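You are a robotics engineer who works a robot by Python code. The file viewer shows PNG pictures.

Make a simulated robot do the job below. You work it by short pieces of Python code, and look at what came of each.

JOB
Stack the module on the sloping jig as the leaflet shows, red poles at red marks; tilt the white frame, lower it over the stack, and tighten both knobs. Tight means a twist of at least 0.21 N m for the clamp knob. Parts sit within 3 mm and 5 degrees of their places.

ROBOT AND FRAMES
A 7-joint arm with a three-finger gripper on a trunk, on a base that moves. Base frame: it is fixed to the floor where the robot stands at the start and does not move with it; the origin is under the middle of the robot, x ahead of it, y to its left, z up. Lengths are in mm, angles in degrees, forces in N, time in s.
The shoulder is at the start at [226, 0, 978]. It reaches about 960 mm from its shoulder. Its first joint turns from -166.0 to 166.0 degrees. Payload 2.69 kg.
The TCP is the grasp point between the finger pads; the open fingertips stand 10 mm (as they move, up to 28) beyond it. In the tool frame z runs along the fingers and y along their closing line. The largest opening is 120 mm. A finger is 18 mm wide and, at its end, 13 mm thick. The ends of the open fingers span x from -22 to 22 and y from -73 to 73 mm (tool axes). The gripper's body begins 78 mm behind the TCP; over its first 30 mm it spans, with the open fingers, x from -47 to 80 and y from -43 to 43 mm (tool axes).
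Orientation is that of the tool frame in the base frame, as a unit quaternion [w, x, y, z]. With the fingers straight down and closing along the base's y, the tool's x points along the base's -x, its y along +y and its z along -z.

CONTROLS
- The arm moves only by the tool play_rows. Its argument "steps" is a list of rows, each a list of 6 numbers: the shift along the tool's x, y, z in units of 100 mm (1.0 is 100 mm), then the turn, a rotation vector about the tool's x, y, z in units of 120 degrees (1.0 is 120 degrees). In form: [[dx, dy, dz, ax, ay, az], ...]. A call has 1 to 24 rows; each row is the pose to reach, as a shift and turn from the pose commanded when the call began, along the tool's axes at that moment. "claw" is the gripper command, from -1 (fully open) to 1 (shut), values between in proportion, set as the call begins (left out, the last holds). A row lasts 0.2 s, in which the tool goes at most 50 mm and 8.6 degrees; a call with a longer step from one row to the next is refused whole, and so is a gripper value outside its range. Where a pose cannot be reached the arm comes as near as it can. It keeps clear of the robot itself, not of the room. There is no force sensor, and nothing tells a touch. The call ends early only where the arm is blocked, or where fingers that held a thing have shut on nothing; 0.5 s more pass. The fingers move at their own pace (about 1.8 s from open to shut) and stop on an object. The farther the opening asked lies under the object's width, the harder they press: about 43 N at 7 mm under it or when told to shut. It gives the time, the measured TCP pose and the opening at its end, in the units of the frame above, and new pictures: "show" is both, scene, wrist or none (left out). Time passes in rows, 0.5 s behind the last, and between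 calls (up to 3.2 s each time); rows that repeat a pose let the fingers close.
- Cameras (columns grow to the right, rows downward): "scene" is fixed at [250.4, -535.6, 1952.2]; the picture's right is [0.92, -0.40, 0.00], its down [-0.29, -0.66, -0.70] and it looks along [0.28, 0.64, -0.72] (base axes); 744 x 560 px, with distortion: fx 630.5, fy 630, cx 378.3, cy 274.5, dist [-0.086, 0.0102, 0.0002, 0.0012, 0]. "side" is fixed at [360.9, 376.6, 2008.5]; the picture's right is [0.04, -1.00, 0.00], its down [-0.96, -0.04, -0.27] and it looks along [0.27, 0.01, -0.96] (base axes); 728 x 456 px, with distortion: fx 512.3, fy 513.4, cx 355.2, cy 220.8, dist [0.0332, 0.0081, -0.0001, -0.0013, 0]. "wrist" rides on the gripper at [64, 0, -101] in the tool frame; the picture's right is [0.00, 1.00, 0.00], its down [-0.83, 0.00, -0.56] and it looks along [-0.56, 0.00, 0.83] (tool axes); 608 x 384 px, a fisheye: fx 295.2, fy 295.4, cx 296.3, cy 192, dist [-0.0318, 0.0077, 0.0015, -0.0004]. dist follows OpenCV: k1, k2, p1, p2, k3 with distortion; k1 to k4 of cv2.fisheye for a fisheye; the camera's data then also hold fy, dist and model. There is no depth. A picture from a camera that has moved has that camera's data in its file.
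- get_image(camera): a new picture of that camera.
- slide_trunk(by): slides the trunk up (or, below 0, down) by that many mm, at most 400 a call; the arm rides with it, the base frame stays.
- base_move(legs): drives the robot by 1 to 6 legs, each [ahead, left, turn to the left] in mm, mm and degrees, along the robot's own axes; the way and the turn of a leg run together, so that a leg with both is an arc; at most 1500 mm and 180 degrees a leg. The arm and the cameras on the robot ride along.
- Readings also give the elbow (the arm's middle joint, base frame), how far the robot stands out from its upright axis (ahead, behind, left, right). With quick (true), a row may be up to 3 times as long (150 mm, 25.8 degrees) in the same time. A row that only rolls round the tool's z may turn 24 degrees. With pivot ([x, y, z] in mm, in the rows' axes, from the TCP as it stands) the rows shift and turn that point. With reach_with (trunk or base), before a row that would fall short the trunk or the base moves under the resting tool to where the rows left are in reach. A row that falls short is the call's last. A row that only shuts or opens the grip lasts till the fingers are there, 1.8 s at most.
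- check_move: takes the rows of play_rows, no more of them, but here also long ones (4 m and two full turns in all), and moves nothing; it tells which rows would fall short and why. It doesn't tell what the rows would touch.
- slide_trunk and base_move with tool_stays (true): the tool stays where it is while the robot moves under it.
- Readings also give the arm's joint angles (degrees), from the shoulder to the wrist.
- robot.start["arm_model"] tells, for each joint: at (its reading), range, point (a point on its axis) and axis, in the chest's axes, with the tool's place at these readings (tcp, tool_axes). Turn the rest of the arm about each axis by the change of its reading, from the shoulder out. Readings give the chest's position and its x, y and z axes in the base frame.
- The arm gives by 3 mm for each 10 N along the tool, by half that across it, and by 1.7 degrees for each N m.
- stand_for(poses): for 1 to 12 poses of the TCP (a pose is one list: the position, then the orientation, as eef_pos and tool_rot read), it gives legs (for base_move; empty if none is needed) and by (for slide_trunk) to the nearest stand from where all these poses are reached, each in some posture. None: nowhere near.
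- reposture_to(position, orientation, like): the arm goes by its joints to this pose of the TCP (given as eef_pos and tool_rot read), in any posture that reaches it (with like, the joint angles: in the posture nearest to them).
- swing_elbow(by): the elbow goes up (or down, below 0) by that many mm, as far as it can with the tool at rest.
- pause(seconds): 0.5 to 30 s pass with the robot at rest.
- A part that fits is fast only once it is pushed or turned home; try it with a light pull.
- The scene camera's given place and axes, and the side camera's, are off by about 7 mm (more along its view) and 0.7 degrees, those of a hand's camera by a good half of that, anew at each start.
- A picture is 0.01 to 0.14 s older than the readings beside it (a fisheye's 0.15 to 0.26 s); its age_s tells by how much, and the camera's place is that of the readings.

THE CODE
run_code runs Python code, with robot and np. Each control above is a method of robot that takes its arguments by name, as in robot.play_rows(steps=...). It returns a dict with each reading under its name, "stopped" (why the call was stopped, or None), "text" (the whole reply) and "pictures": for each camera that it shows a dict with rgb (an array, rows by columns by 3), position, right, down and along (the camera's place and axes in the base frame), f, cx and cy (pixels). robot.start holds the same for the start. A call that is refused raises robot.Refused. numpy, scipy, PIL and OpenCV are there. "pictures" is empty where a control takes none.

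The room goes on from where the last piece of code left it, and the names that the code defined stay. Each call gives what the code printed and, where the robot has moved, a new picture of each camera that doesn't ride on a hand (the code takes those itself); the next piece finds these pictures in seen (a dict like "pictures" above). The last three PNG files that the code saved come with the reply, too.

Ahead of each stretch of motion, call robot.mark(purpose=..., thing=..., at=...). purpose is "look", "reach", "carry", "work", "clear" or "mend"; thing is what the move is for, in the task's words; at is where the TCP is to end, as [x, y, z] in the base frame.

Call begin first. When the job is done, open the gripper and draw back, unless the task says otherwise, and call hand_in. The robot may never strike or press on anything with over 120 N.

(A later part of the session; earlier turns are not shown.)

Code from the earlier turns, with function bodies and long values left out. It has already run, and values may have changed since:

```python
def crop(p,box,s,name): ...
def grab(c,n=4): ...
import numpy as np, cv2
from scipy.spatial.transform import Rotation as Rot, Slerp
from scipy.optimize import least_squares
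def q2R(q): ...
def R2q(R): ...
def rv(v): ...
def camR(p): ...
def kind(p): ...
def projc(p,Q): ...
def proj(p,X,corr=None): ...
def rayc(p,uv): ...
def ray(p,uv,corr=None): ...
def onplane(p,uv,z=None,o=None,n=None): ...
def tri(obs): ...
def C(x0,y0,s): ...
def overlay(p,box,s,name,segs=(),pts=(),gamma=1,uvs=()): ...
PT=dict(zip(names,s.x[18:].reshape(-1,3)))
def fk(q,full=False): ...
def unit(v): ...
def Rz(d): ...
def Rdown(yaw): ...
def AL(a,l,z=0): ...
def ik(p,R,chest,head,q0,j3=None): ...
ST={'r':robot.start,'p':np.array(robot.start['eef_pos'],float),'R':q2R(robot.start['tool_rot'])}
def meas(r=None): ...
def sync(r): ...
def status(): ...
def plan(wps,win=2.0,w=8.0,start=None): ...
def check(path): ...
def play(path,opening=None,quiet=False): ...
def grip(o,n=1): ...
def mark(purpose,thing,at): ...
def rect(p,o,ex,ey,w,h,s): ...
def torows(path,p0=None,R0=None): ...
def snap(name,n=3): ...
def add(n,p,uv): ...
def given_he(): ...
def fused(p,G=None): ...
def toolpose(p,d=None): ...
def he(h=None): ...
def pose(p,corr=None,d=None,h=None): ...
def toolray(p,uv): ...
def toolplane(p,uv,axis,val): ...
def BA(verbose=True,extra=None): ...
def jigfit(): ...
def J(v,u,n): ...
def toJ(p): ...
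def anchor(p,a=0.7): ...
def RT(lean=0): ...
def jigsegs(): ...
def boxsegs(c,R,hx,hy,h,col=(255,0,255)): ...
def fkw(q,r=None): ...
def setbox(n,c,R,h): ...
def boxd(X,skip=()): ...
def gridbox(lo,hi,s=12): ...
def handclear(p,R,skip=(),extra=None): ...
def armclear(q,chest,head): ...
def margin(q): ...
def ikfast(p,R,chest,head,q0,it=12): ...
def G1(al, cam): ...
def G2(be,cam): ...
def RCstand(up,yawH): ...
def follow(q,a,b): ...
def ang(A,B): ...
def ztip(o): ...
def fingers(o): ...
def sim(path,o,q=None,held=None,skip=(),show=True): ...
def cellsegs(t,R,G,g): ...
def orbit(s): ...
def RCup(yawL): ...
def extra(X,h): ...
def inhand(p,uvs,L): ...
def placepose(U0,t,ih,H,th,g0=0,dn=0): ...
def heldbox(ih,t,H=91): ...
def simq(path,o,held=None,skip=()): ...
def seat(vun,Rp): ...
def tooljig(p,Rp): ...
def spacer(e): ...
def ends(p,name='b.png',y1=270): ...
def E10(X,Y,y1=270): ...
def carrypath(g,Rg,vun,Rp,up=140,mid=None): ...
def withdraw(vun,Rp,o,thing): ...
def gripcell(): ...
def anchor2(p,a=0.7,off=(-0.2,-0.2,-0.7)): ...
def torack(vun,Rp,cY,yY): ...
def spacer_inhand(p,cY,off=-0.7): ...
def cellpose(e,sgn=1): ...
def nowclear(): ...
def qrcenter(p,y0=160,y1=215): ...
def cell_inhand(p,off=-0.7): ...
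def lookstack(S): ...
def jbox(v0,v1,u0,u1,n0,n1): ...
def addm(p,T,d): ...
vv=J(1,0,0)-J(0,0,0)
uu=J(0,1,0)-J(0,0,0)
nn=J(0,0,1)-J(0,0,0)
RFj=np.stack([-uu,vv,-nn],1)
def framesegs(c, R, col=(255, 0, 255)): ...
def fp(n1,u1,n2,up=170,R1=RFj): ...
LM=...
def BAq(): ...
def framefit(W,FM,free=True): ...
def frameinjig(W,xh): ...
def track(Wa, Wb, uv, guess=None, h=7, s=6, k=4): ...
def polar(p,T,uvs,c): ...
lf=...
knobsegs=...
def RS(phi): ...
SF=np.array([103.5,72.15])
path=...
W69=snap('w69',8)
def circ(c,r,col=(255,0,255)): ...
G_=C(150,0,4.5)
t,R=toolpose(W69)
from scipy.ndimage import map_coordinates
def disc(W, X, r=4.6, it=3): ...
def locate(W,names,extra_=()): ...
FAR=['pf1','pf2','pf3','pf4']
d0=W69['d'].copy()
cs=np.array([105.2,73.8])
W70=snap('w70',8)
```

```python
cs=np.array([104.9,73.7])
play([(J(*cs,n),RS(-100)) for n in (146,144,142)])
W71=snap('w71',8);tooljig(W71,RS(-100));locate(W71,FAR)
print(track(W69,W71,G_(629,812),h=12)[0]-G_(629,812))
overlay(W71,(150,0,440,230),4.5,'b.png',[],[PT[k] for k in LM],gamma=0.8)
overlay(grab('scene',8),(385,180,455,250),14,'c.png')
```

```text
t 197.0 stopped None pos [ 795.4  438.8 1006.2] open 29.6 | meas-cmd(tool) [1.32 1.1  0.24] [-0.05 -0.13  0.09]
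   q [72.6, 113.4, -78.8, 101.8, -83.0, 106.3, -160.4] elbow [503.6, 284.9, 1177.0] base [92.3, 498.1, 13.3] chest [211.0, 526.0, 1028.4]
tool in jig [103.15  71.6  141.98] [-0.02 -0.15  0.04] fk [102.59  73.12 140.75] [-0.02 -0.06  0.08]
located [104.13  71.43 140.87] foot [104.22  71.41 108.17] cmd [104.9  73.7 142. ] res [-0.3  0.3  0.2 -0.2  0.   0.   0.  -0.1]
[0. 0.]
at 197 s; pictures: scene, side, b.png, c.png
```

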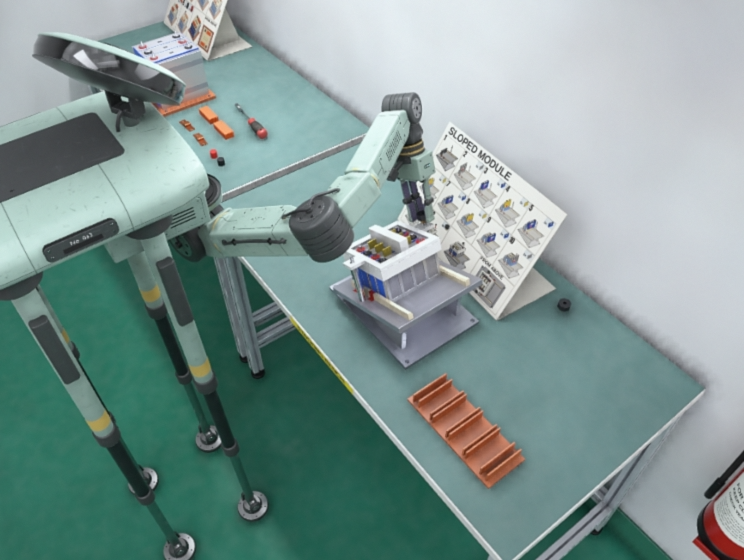

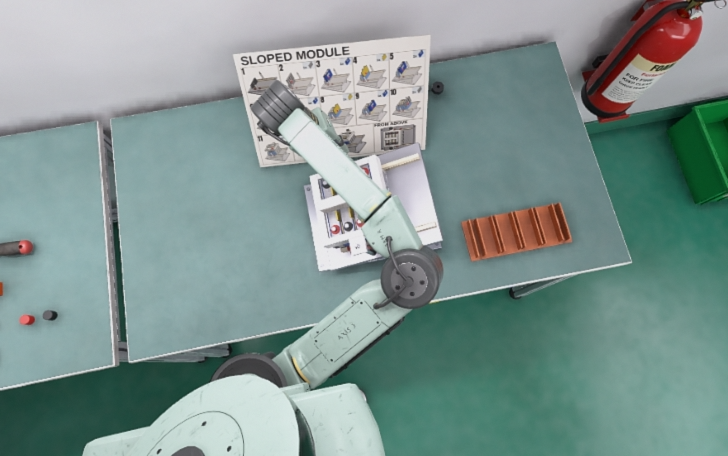

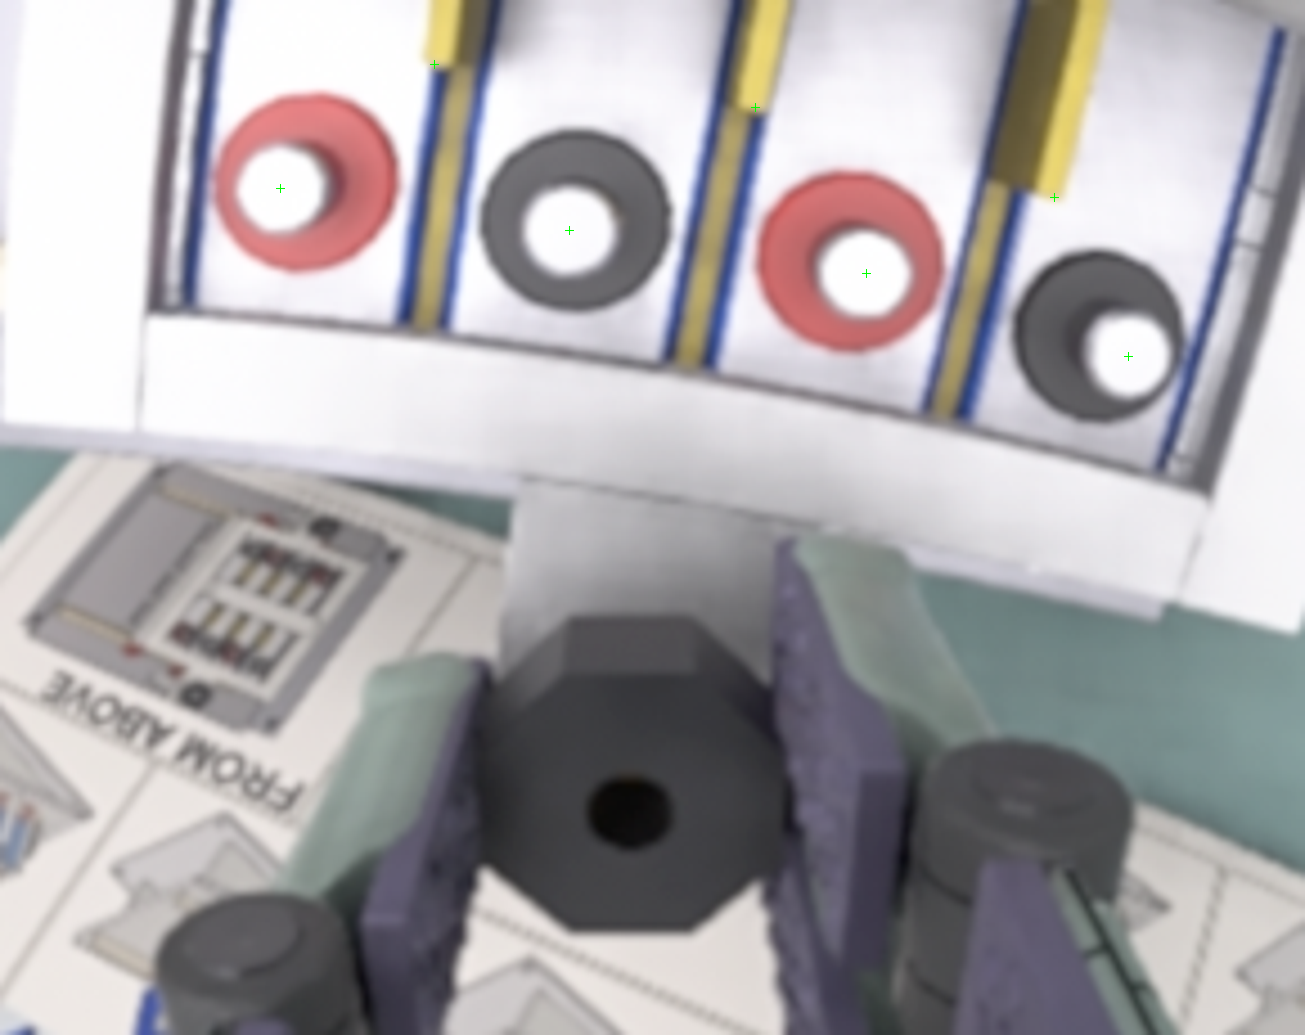

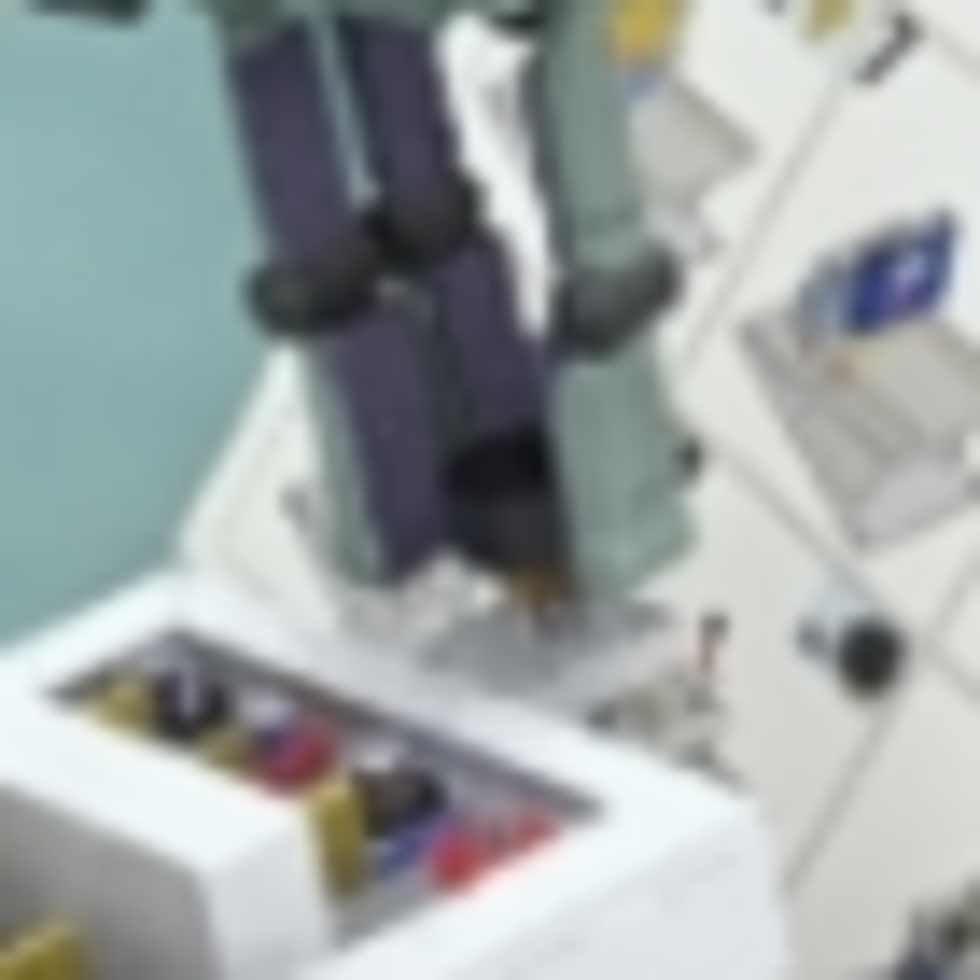

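```python
cs=np.array([104.7,74.0])
play([(J(*cs,n),RS(-100)) for n in (139.5,137)])
W72=snap('w72',8);tooljig(W72,RS(-100));locate(W72,FAR)
print(track(W69,W72,G_(629,812),h=12)[0]-G_(629,812))
overlay(W72,(150,0,440,230),4.5,'b.png',[],[PT[k] for k in LM],gamma=0.8)
```

```text
t 197.6 stopped None pos [ 795.5  437.3 1002.8] open 29.6 | meas-cmd(tool) [ 1.33  1.24 -1.05] [ 0.08 -0.13 -0.04]
   q [72.8, 113.2, -79.0, 102.1, -83.3, 106.0, -160.4] elbow [506.5, 285.6, 1174.9] base [92.3, 498.1, 13.3] chest [210.6, 526.1, 1028.5]
tool in jig [102.61  72.63 137.74] [ 0.04 -0.17 -0.04] fk [102.08  73.24 138.08] [ 0.07 -0.17  0.06]
located [103.63  71.84 137.39] foot [103.74  71.84 104.69] cmd [104.7  74.  137. ] res [-0.4  0.4  0.3 -0.1  0.   0.1 -0.  -0.3]
[0. 0.]
at 198 s; pictures: scene, side, b.png
```

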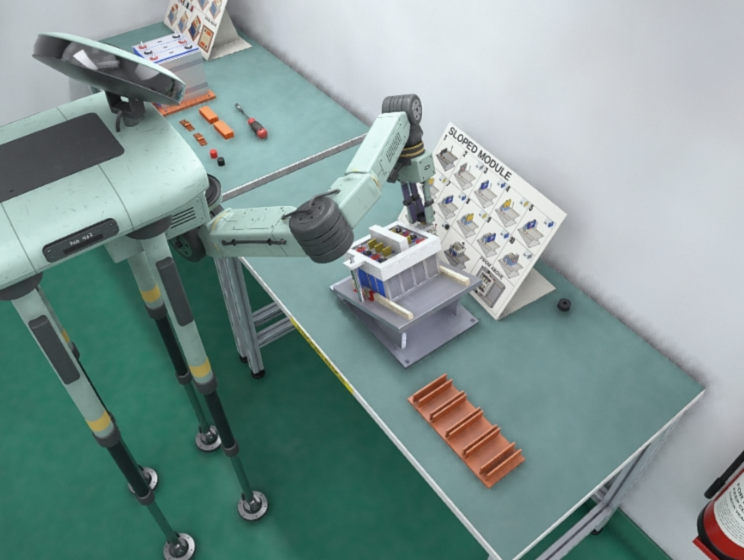

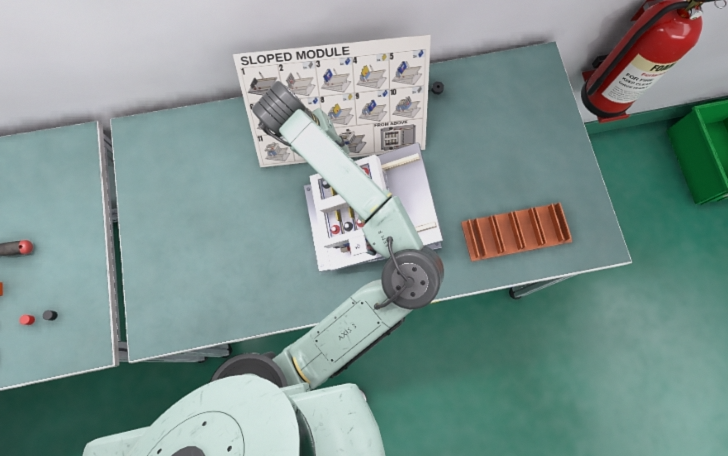

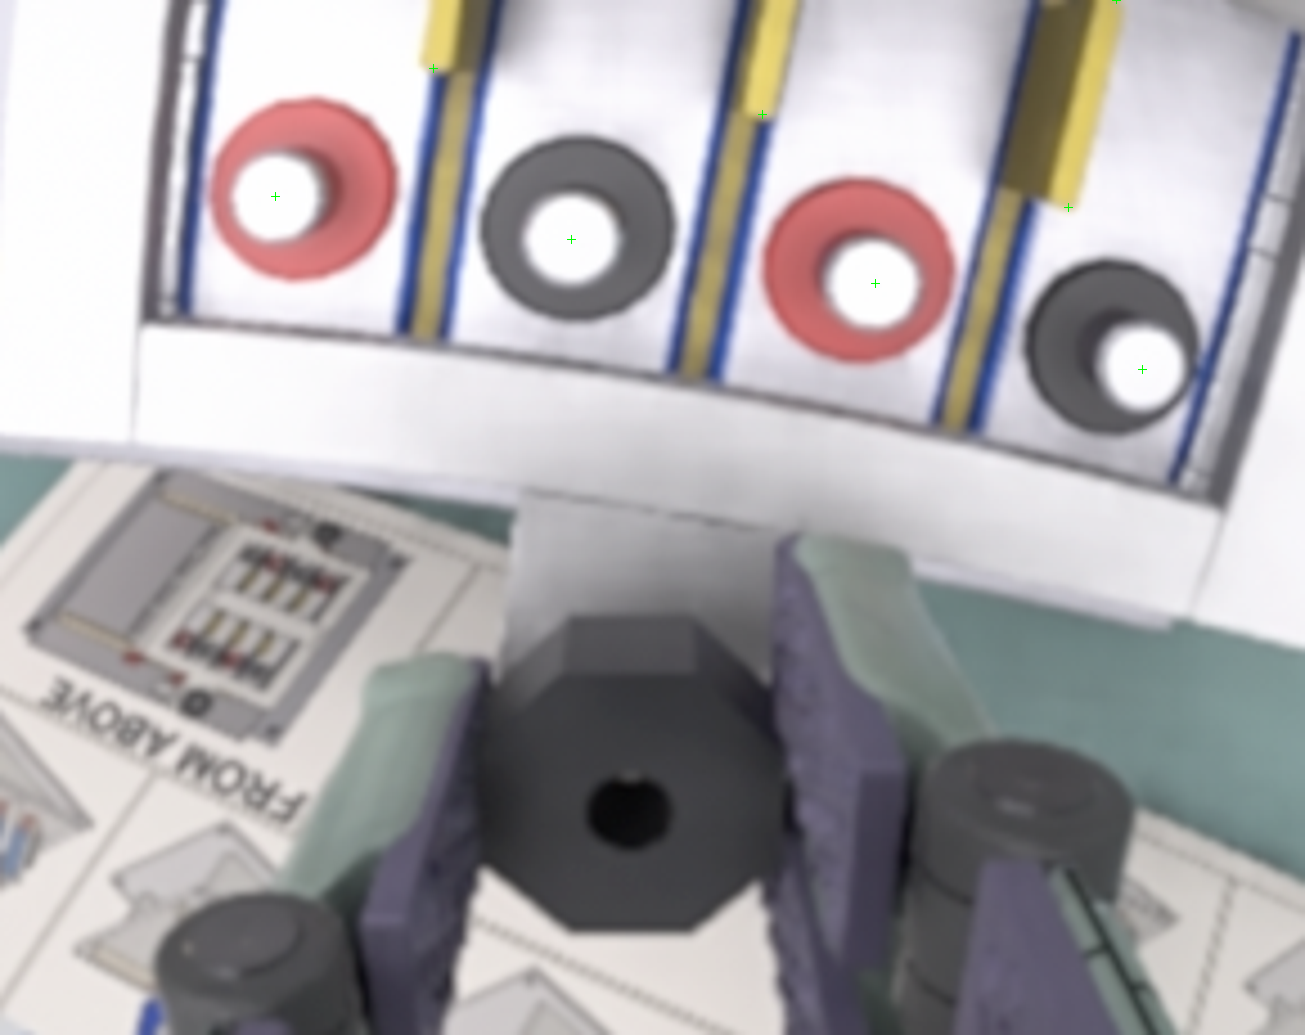

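```python
SCR={'phi':-100.,'n':137.,'c':cs.copy()};LOG=[]
def roll(da,n=None,step=20,o=None,pre=None):
    n=SCR['n'] if n is None else n;k=max(1,int(np.ceil(abs(da)/step)));n0=SCR['n'] if pre is None else pre
    rows=[[0,0,(SCR['n']-(n0+(n-n0)*i/k))/100,0,0,da*i/k/120] for i in range(1,k+1)]
    kw={} if o is None else {'claw':1-o/60}
    r=robot.play_rows(steps=rows,**kw);ST['r']=r
    SCR['phi']+=da;SCR['n']=n;ST['p']=J(*SCR['c'],n);ST['R']=RS(SCR['phi'])
    return rd()
def rd():
    r=ST['r'];p,R=meas();f,Rf=fkw(r['joint angles']);e=np.degrees(Rot.from_matrix(ST['R'].T@R).as_rotvec());ef=np.degrees(Rot.from_matrix(ST['R'].T@Rf).as_rotvec())
    LOG.append((SCR['phi'],SCR['n'],toJ(p),toJ(f),e,ef,r['opening']))
    print('phi %.1f cmd n %.1f'%(SCR['phi'],SCR['n']),'tcp',toJ(p).round(1),'fk',toJ(f).round(1),'rot',e.round(2),ef.round(2),'open',r['opening'],'j7',r['joint angles'][6],r['stopped'])
    return -e[2]
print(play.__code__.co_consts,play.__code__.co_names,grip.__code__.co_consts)
mark('work','clamp knob',J(*SF,132))
rd()
roll(60,135.2,pre=135.8)
W73=snap('w73',8);locate(W73,['pf1','pf2','pf3'])
overlay(W73,(0,0,608,384),2.2,'a.png',[],[PT[k] for k in LM],gamma=0.8)
```

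```text
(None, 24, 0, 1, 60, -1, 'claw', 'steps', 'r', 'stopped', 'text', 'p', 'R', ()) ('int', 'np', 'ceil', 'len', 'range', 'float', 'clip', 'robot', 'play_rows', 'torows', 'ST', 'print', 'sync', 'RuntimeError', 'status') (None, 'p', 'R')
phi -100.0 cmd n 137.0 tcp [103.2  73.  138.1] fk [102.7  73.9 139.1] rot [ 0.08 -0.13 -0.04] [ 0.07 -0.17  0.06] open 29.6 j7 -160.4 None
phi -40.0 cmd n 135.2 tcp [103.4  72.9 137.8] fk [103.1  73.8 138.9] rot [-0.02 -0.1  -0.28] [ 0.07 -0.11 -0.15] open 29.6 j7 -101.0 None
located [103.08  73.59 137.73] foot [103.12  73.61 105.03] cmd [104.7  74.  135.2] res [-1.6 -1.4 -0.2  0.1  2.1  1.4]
at 199 s; pictures: scene, side, a.png
```

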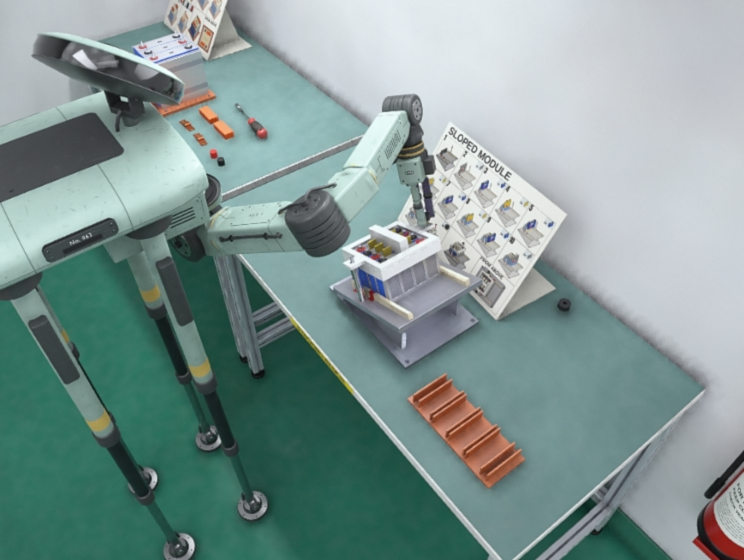

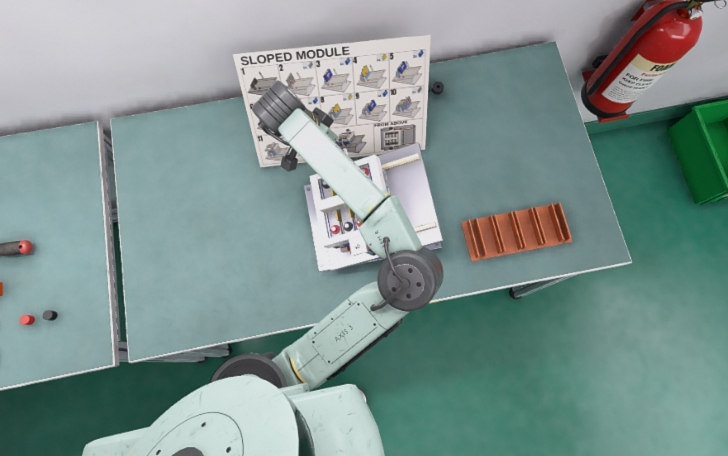

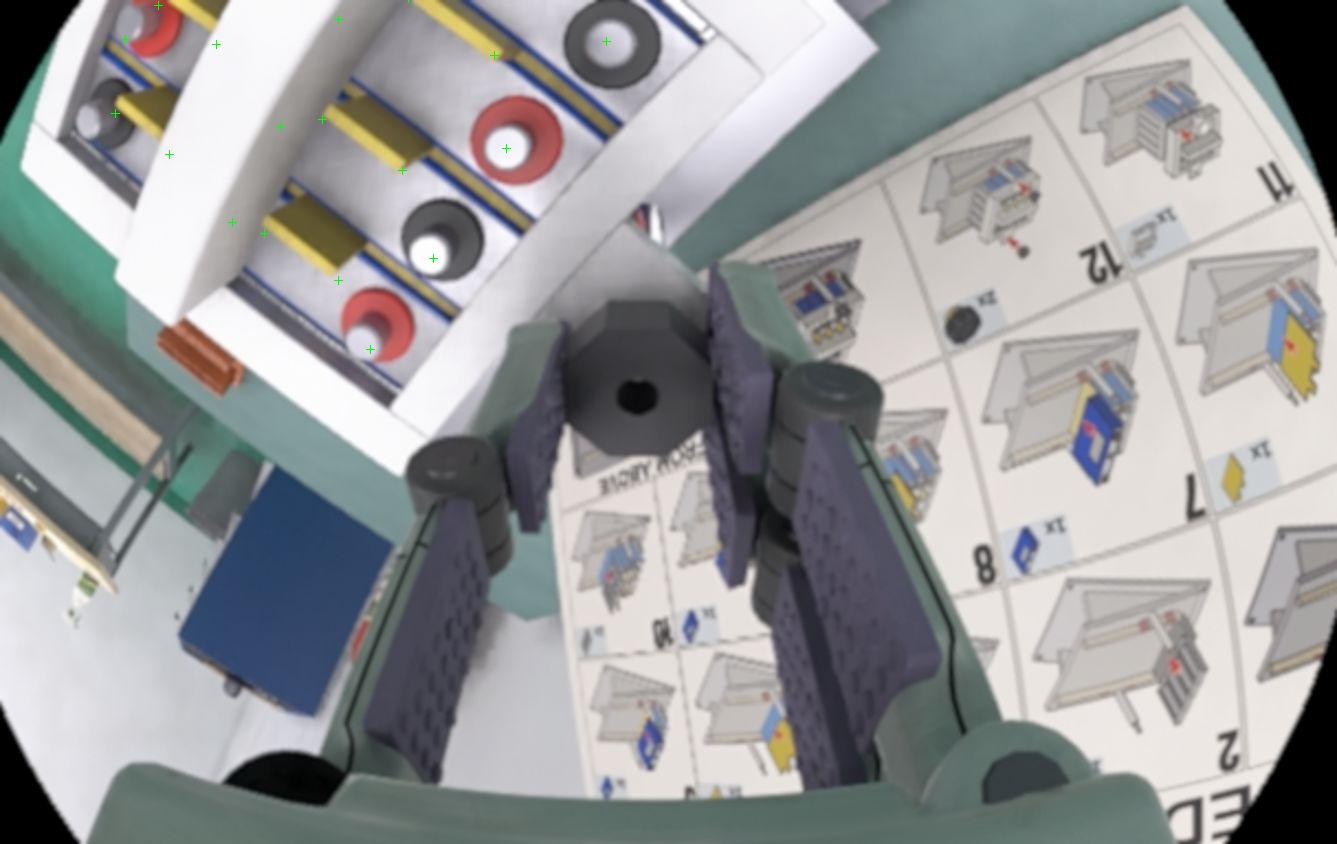

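```python
W73b=snap('w73b',8);tooljig(W73b,RS(-40));print(np.abs(W73b['rgb'].astype(int)-W73['rgb']).mean(),W73['d'])
overlay(W73b,(0,0,608,384),2.2,'a.png',lf+framesegs(J(0.4,70.8,99.2+25.6),RFj)+jigsegs()[:4],[PT[k] for k in LM],gamma=0.8)
overlay(grab('scene',8),(325,190,490,370),7,'c.png',framesegs(J(0.4,70.8,99.2+25.6),RFj)+jigsegs()[:4])
```

```text
tool in jig [103.26  71.82 137.7 ] [-0.01 -0.08 -0.24] fk [102.4   73.18 137.91] [ 0.07 -0.11 -0.15]
7.834489788925438 [ 0.2  -1.65  0.66 -0.01  0.08  0.2 ]
at 199 s; pictures: a.png, c.png
```

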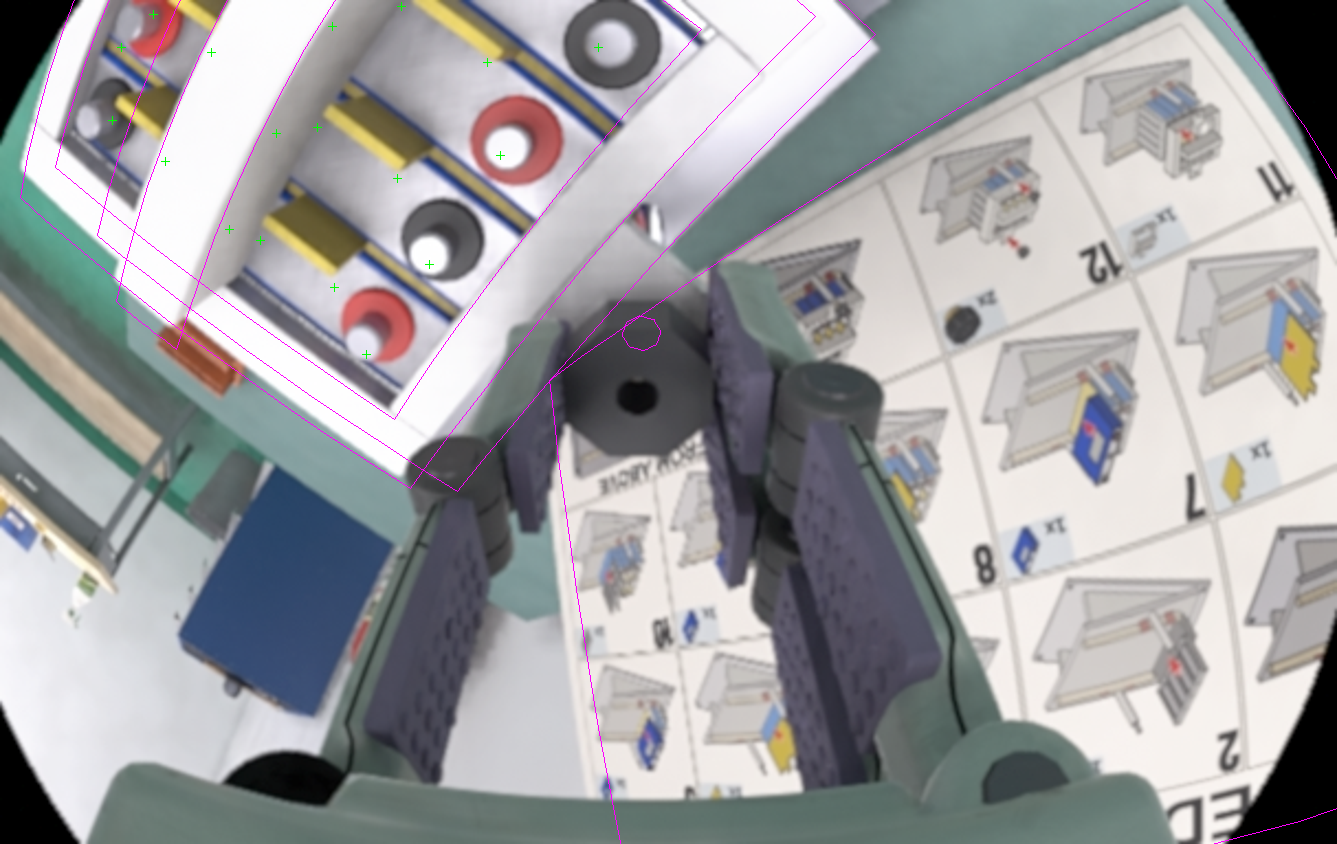

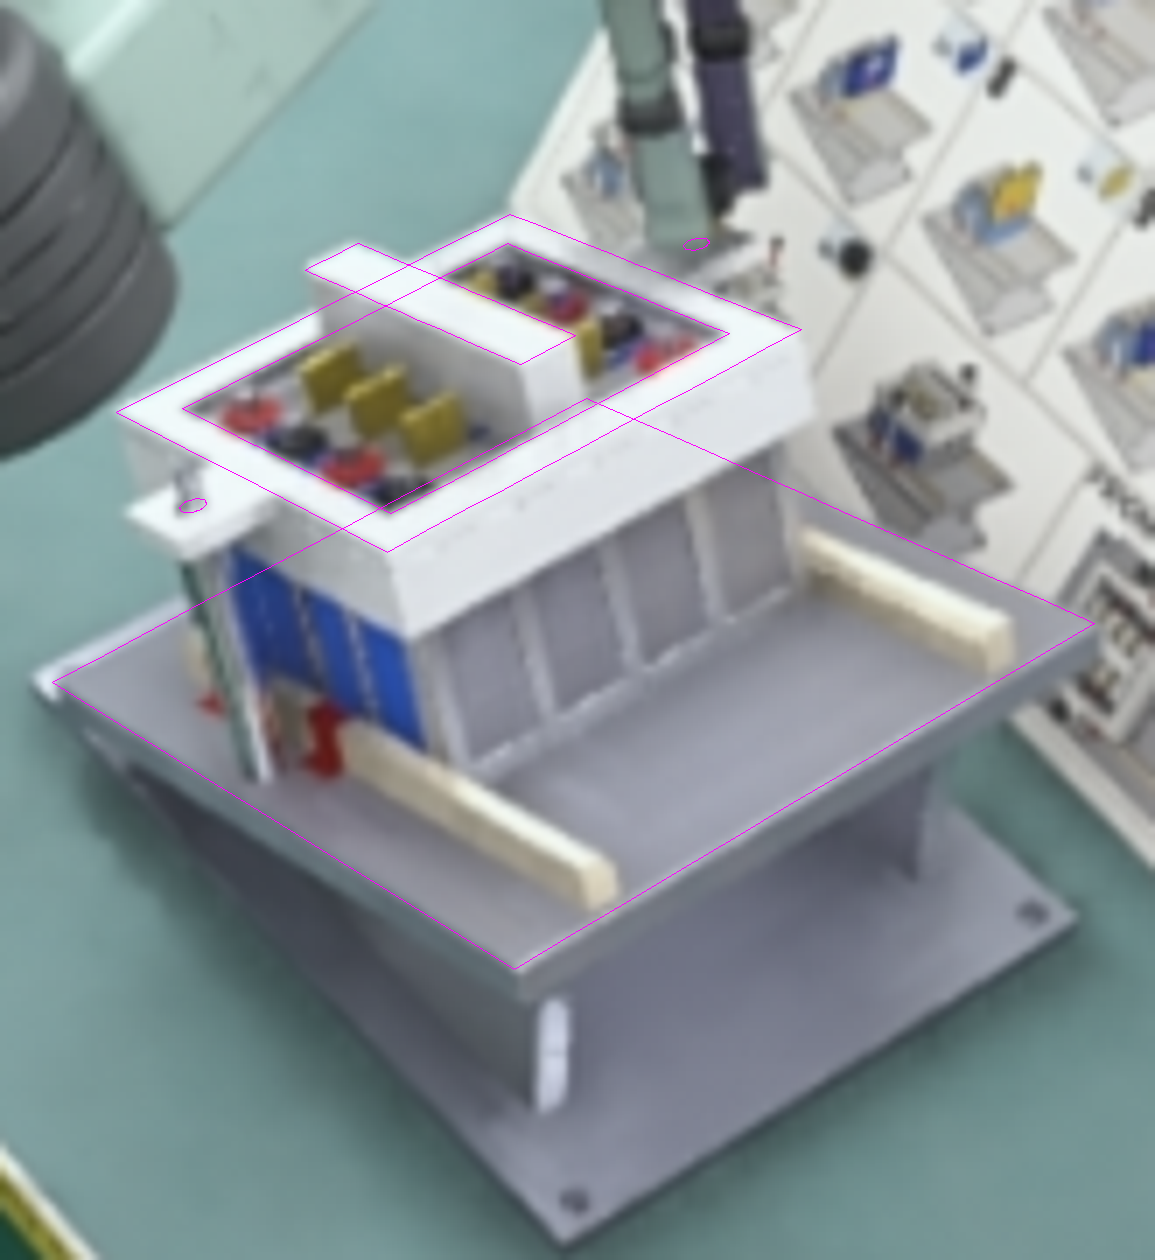

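```python
roll(255,134.3,step=22)
W74=snap('w74',4)
overlay(W74,(0,0,608,384),2.2,'a.png',gamma=0.8)
overlay(grab('scene',8),(385,180,455,250),14,'c.png')
```

```text
phi 215.0 cmd n 134.3 tcp [103.3  72.  137. ] fk [103.6  73.4 137.9] rot [0.24 0.14 0.15] [ 0.13 -0.01  0.08] open 29.6 j7 154.3 None
at 202 s; pictures: scene, side, a.png, c.png
```

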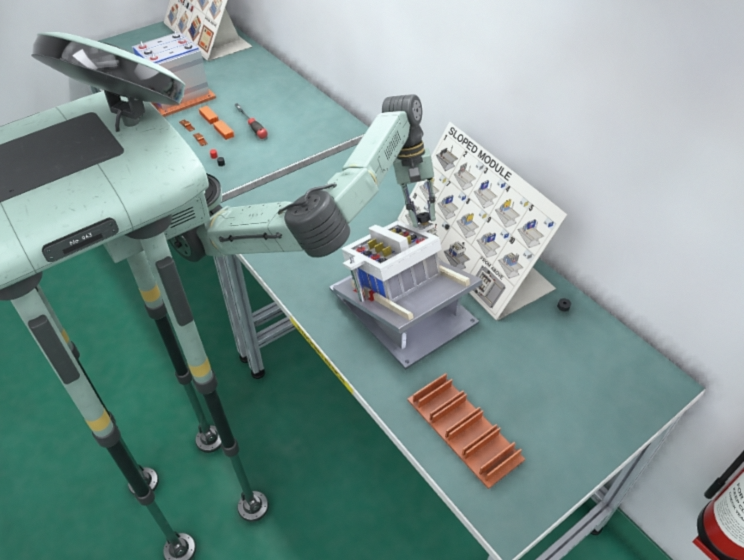

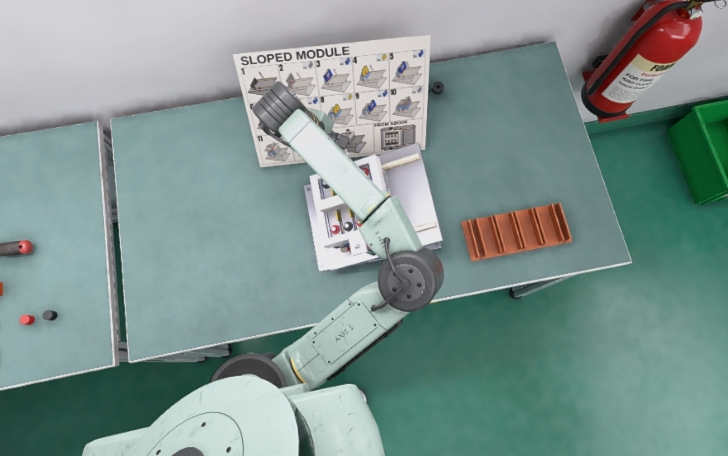

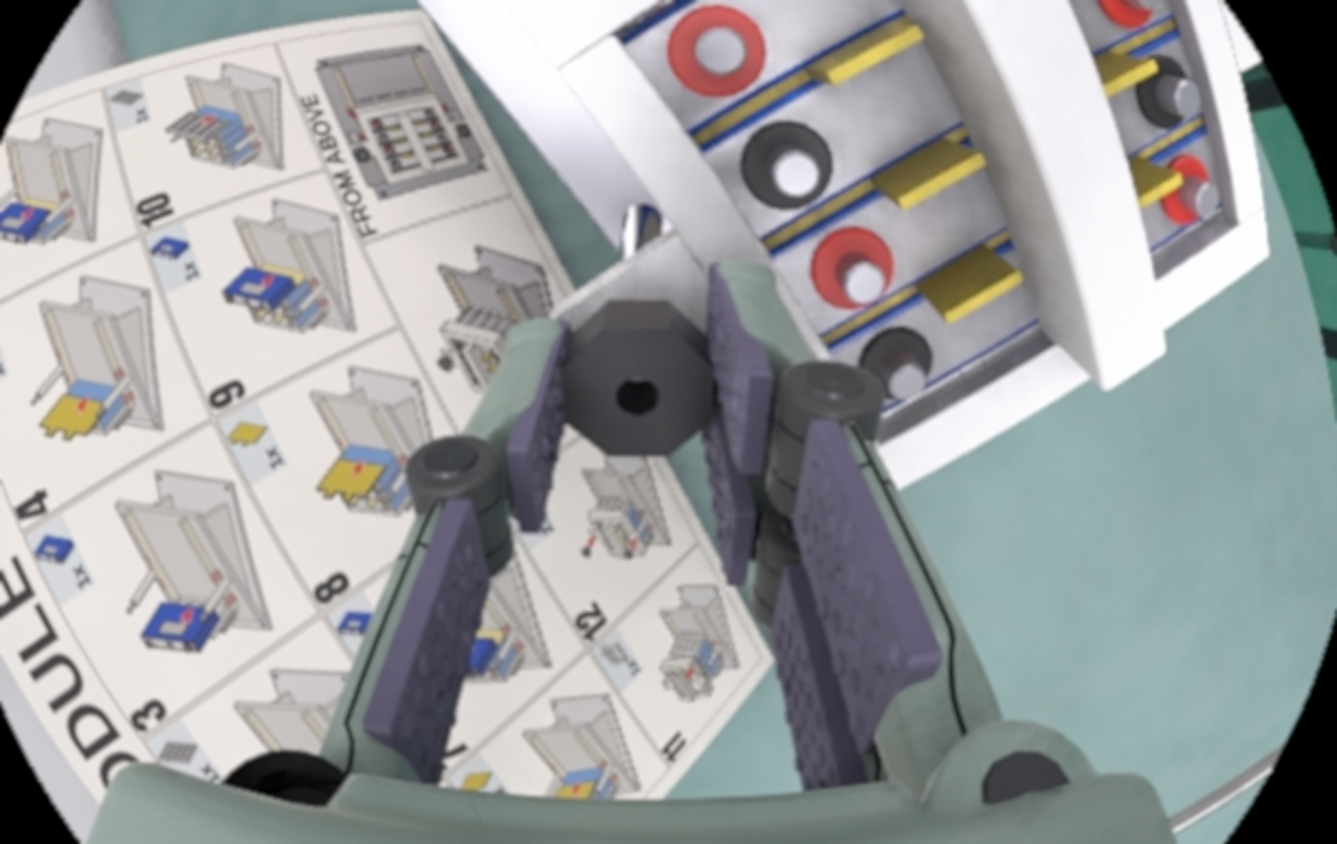

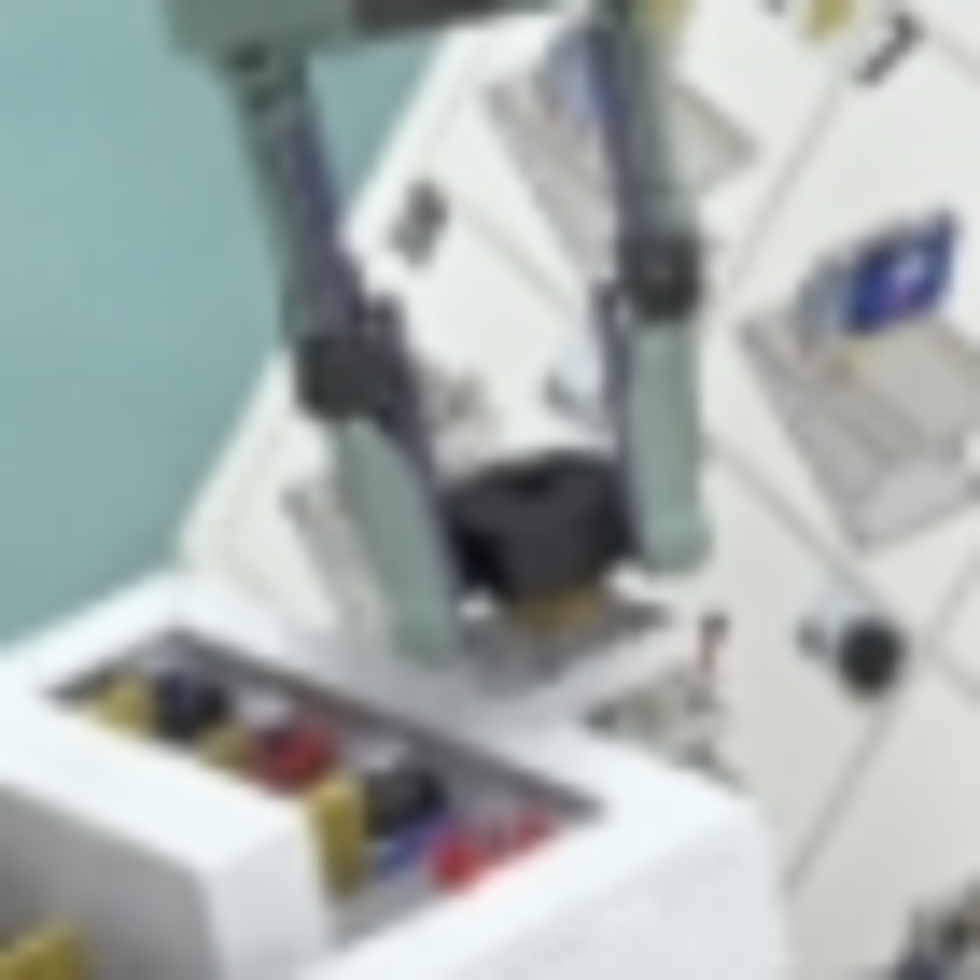

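```python
def stroke(da,n,o,step=23,wait=1,nfirst=None,ease=True):
    # set the grip, then roll by da while going to height n
    k=int(np.ceil(abs(da)/step));A=[da*i/k for i in range(1,k+1)]
    n0=SCR['n'] if nfirst is None else nfirst
    rows=[[0]*6]*wait+[[0,0,(SCR['n']-(n0+(n-n0)*a/da))/100,0,0,a/120] for a in A]
    r=robot.play_rows(steps=rows,claw=1-o/60);ST['r']=r
    SCR['phi']+=da;SCR['n']=n;ST['p']=J(*SCR['c'],n);ST['R']=RS(SCR['phi'])
    return rd()
roll(0,136.4,o=42)
stroke(-315,136.4,42,wait=0)
W75=snap('w75',6);locate(W75,FAR)
overlay(W75,(150,0,440,230),4.5,'b.png',[],[PT[k] for k in LM],gamma=0.8)
overlay(grab('scene',8),(385,180,455,250),14,'c.png')
```

```text
phi 215.0 cmd n 136.4 tcp [102.3  74.  136.2] fk [103.6  74.1 135.9] rot [0.3  0.05 0.17] [0.17 0.03 0.09] open 41.5 j7 154.3 None
phi -100.0 cmd n 136.4 tcp [104.4  72.4 136.5] fk [103.2  72.8 135.9] rot [-0.14 -0.17 -0.04] [-0.11 -0.17 -0.07] open 41.5 j7 -160.2 None
located [104.26  71.1  134.93] foot [104.34  71.02 102.23] cmd [104.7  74.  136.4] res [-0.5  0.7  0.3 -0.   0.1  0.   0.  -0.7]
at 206 s; pictures: scene, side, b.png, c.png
```

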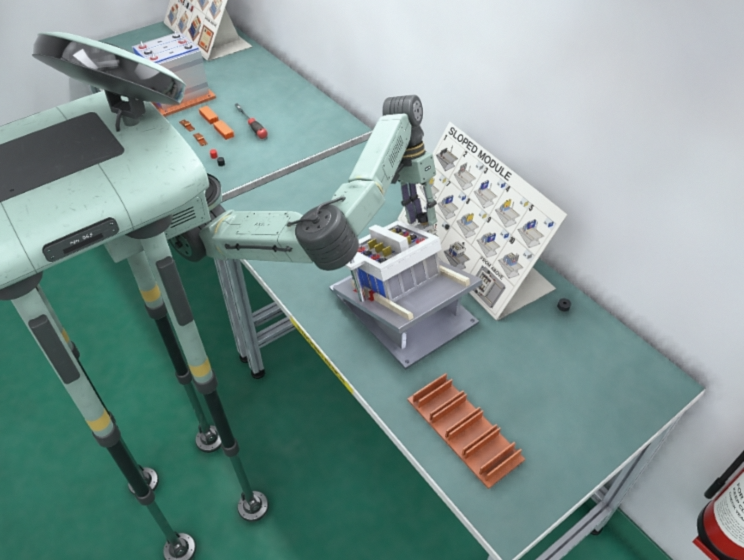

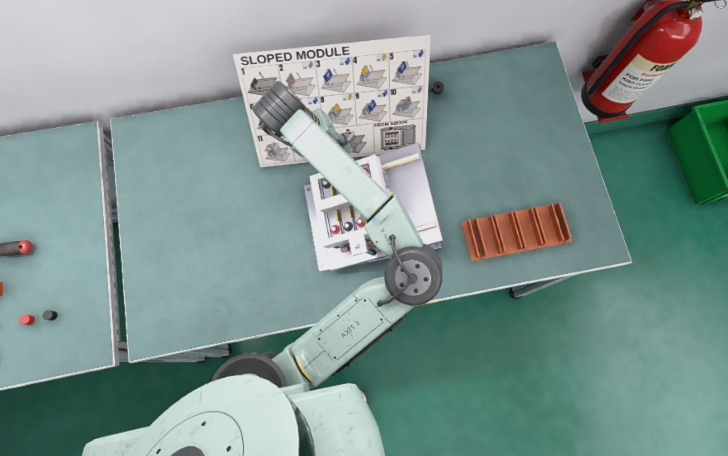

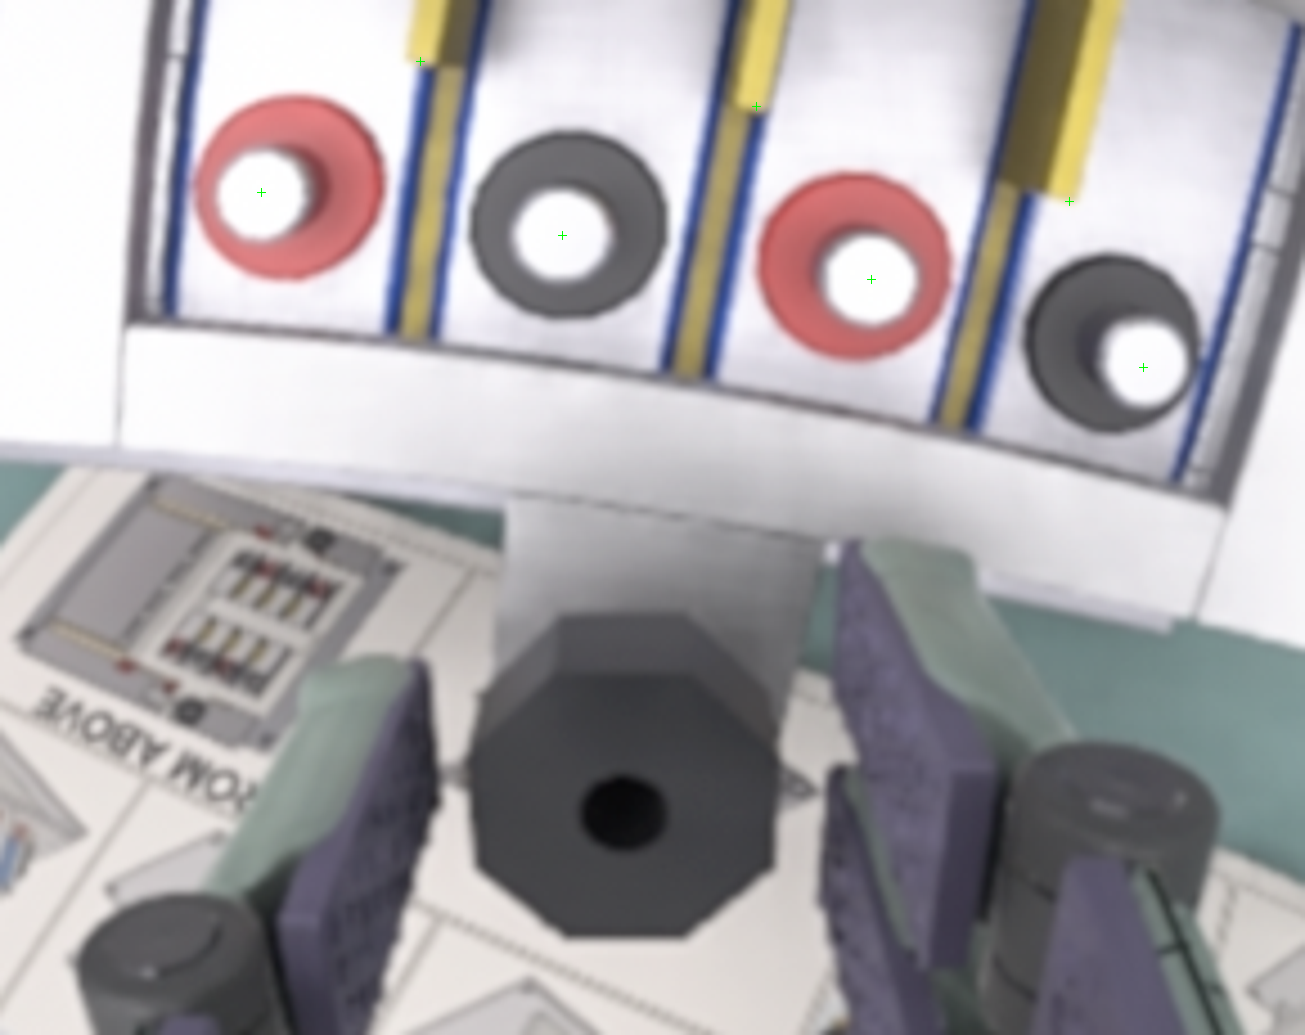

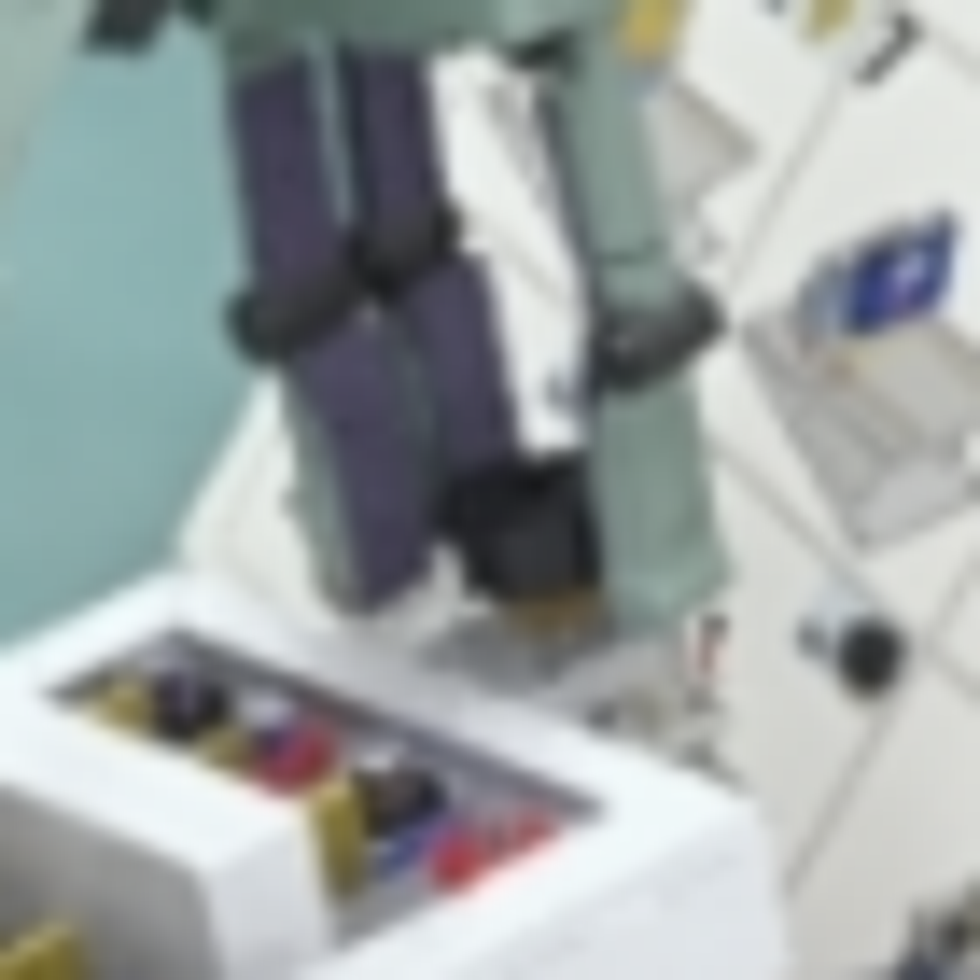

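```python
stroke(315,136.2,20)
print(nowclear(),ST['r']['elbow'] if 'elbow' in ST['r'] else None)
W76=snap('w76',4);print(track(W69,W76,G_(629,812),h=12)[0]-G_(629,812))
overlay(W76,(0,0,608,384),2.2,'a.png',gamma=0.8)
S76=grab('scene',8);overlay(S76,(385,180,455,250),14,'c.png')
```

```text
phi 215.0 cmd n 136.2 tcp [104.3  72.5 134.7] fk [102.6  72.9 135.1] rot [-0.15 -0.12  0.18] [-0.13 -0.01  0.15] open 29.5 j7 153.7 None
(121, 'postf') [492.3, 298.0, 1204.9]
[0.   1.75]
at 210 s; pictures: scene, side, a.png, c.png
```

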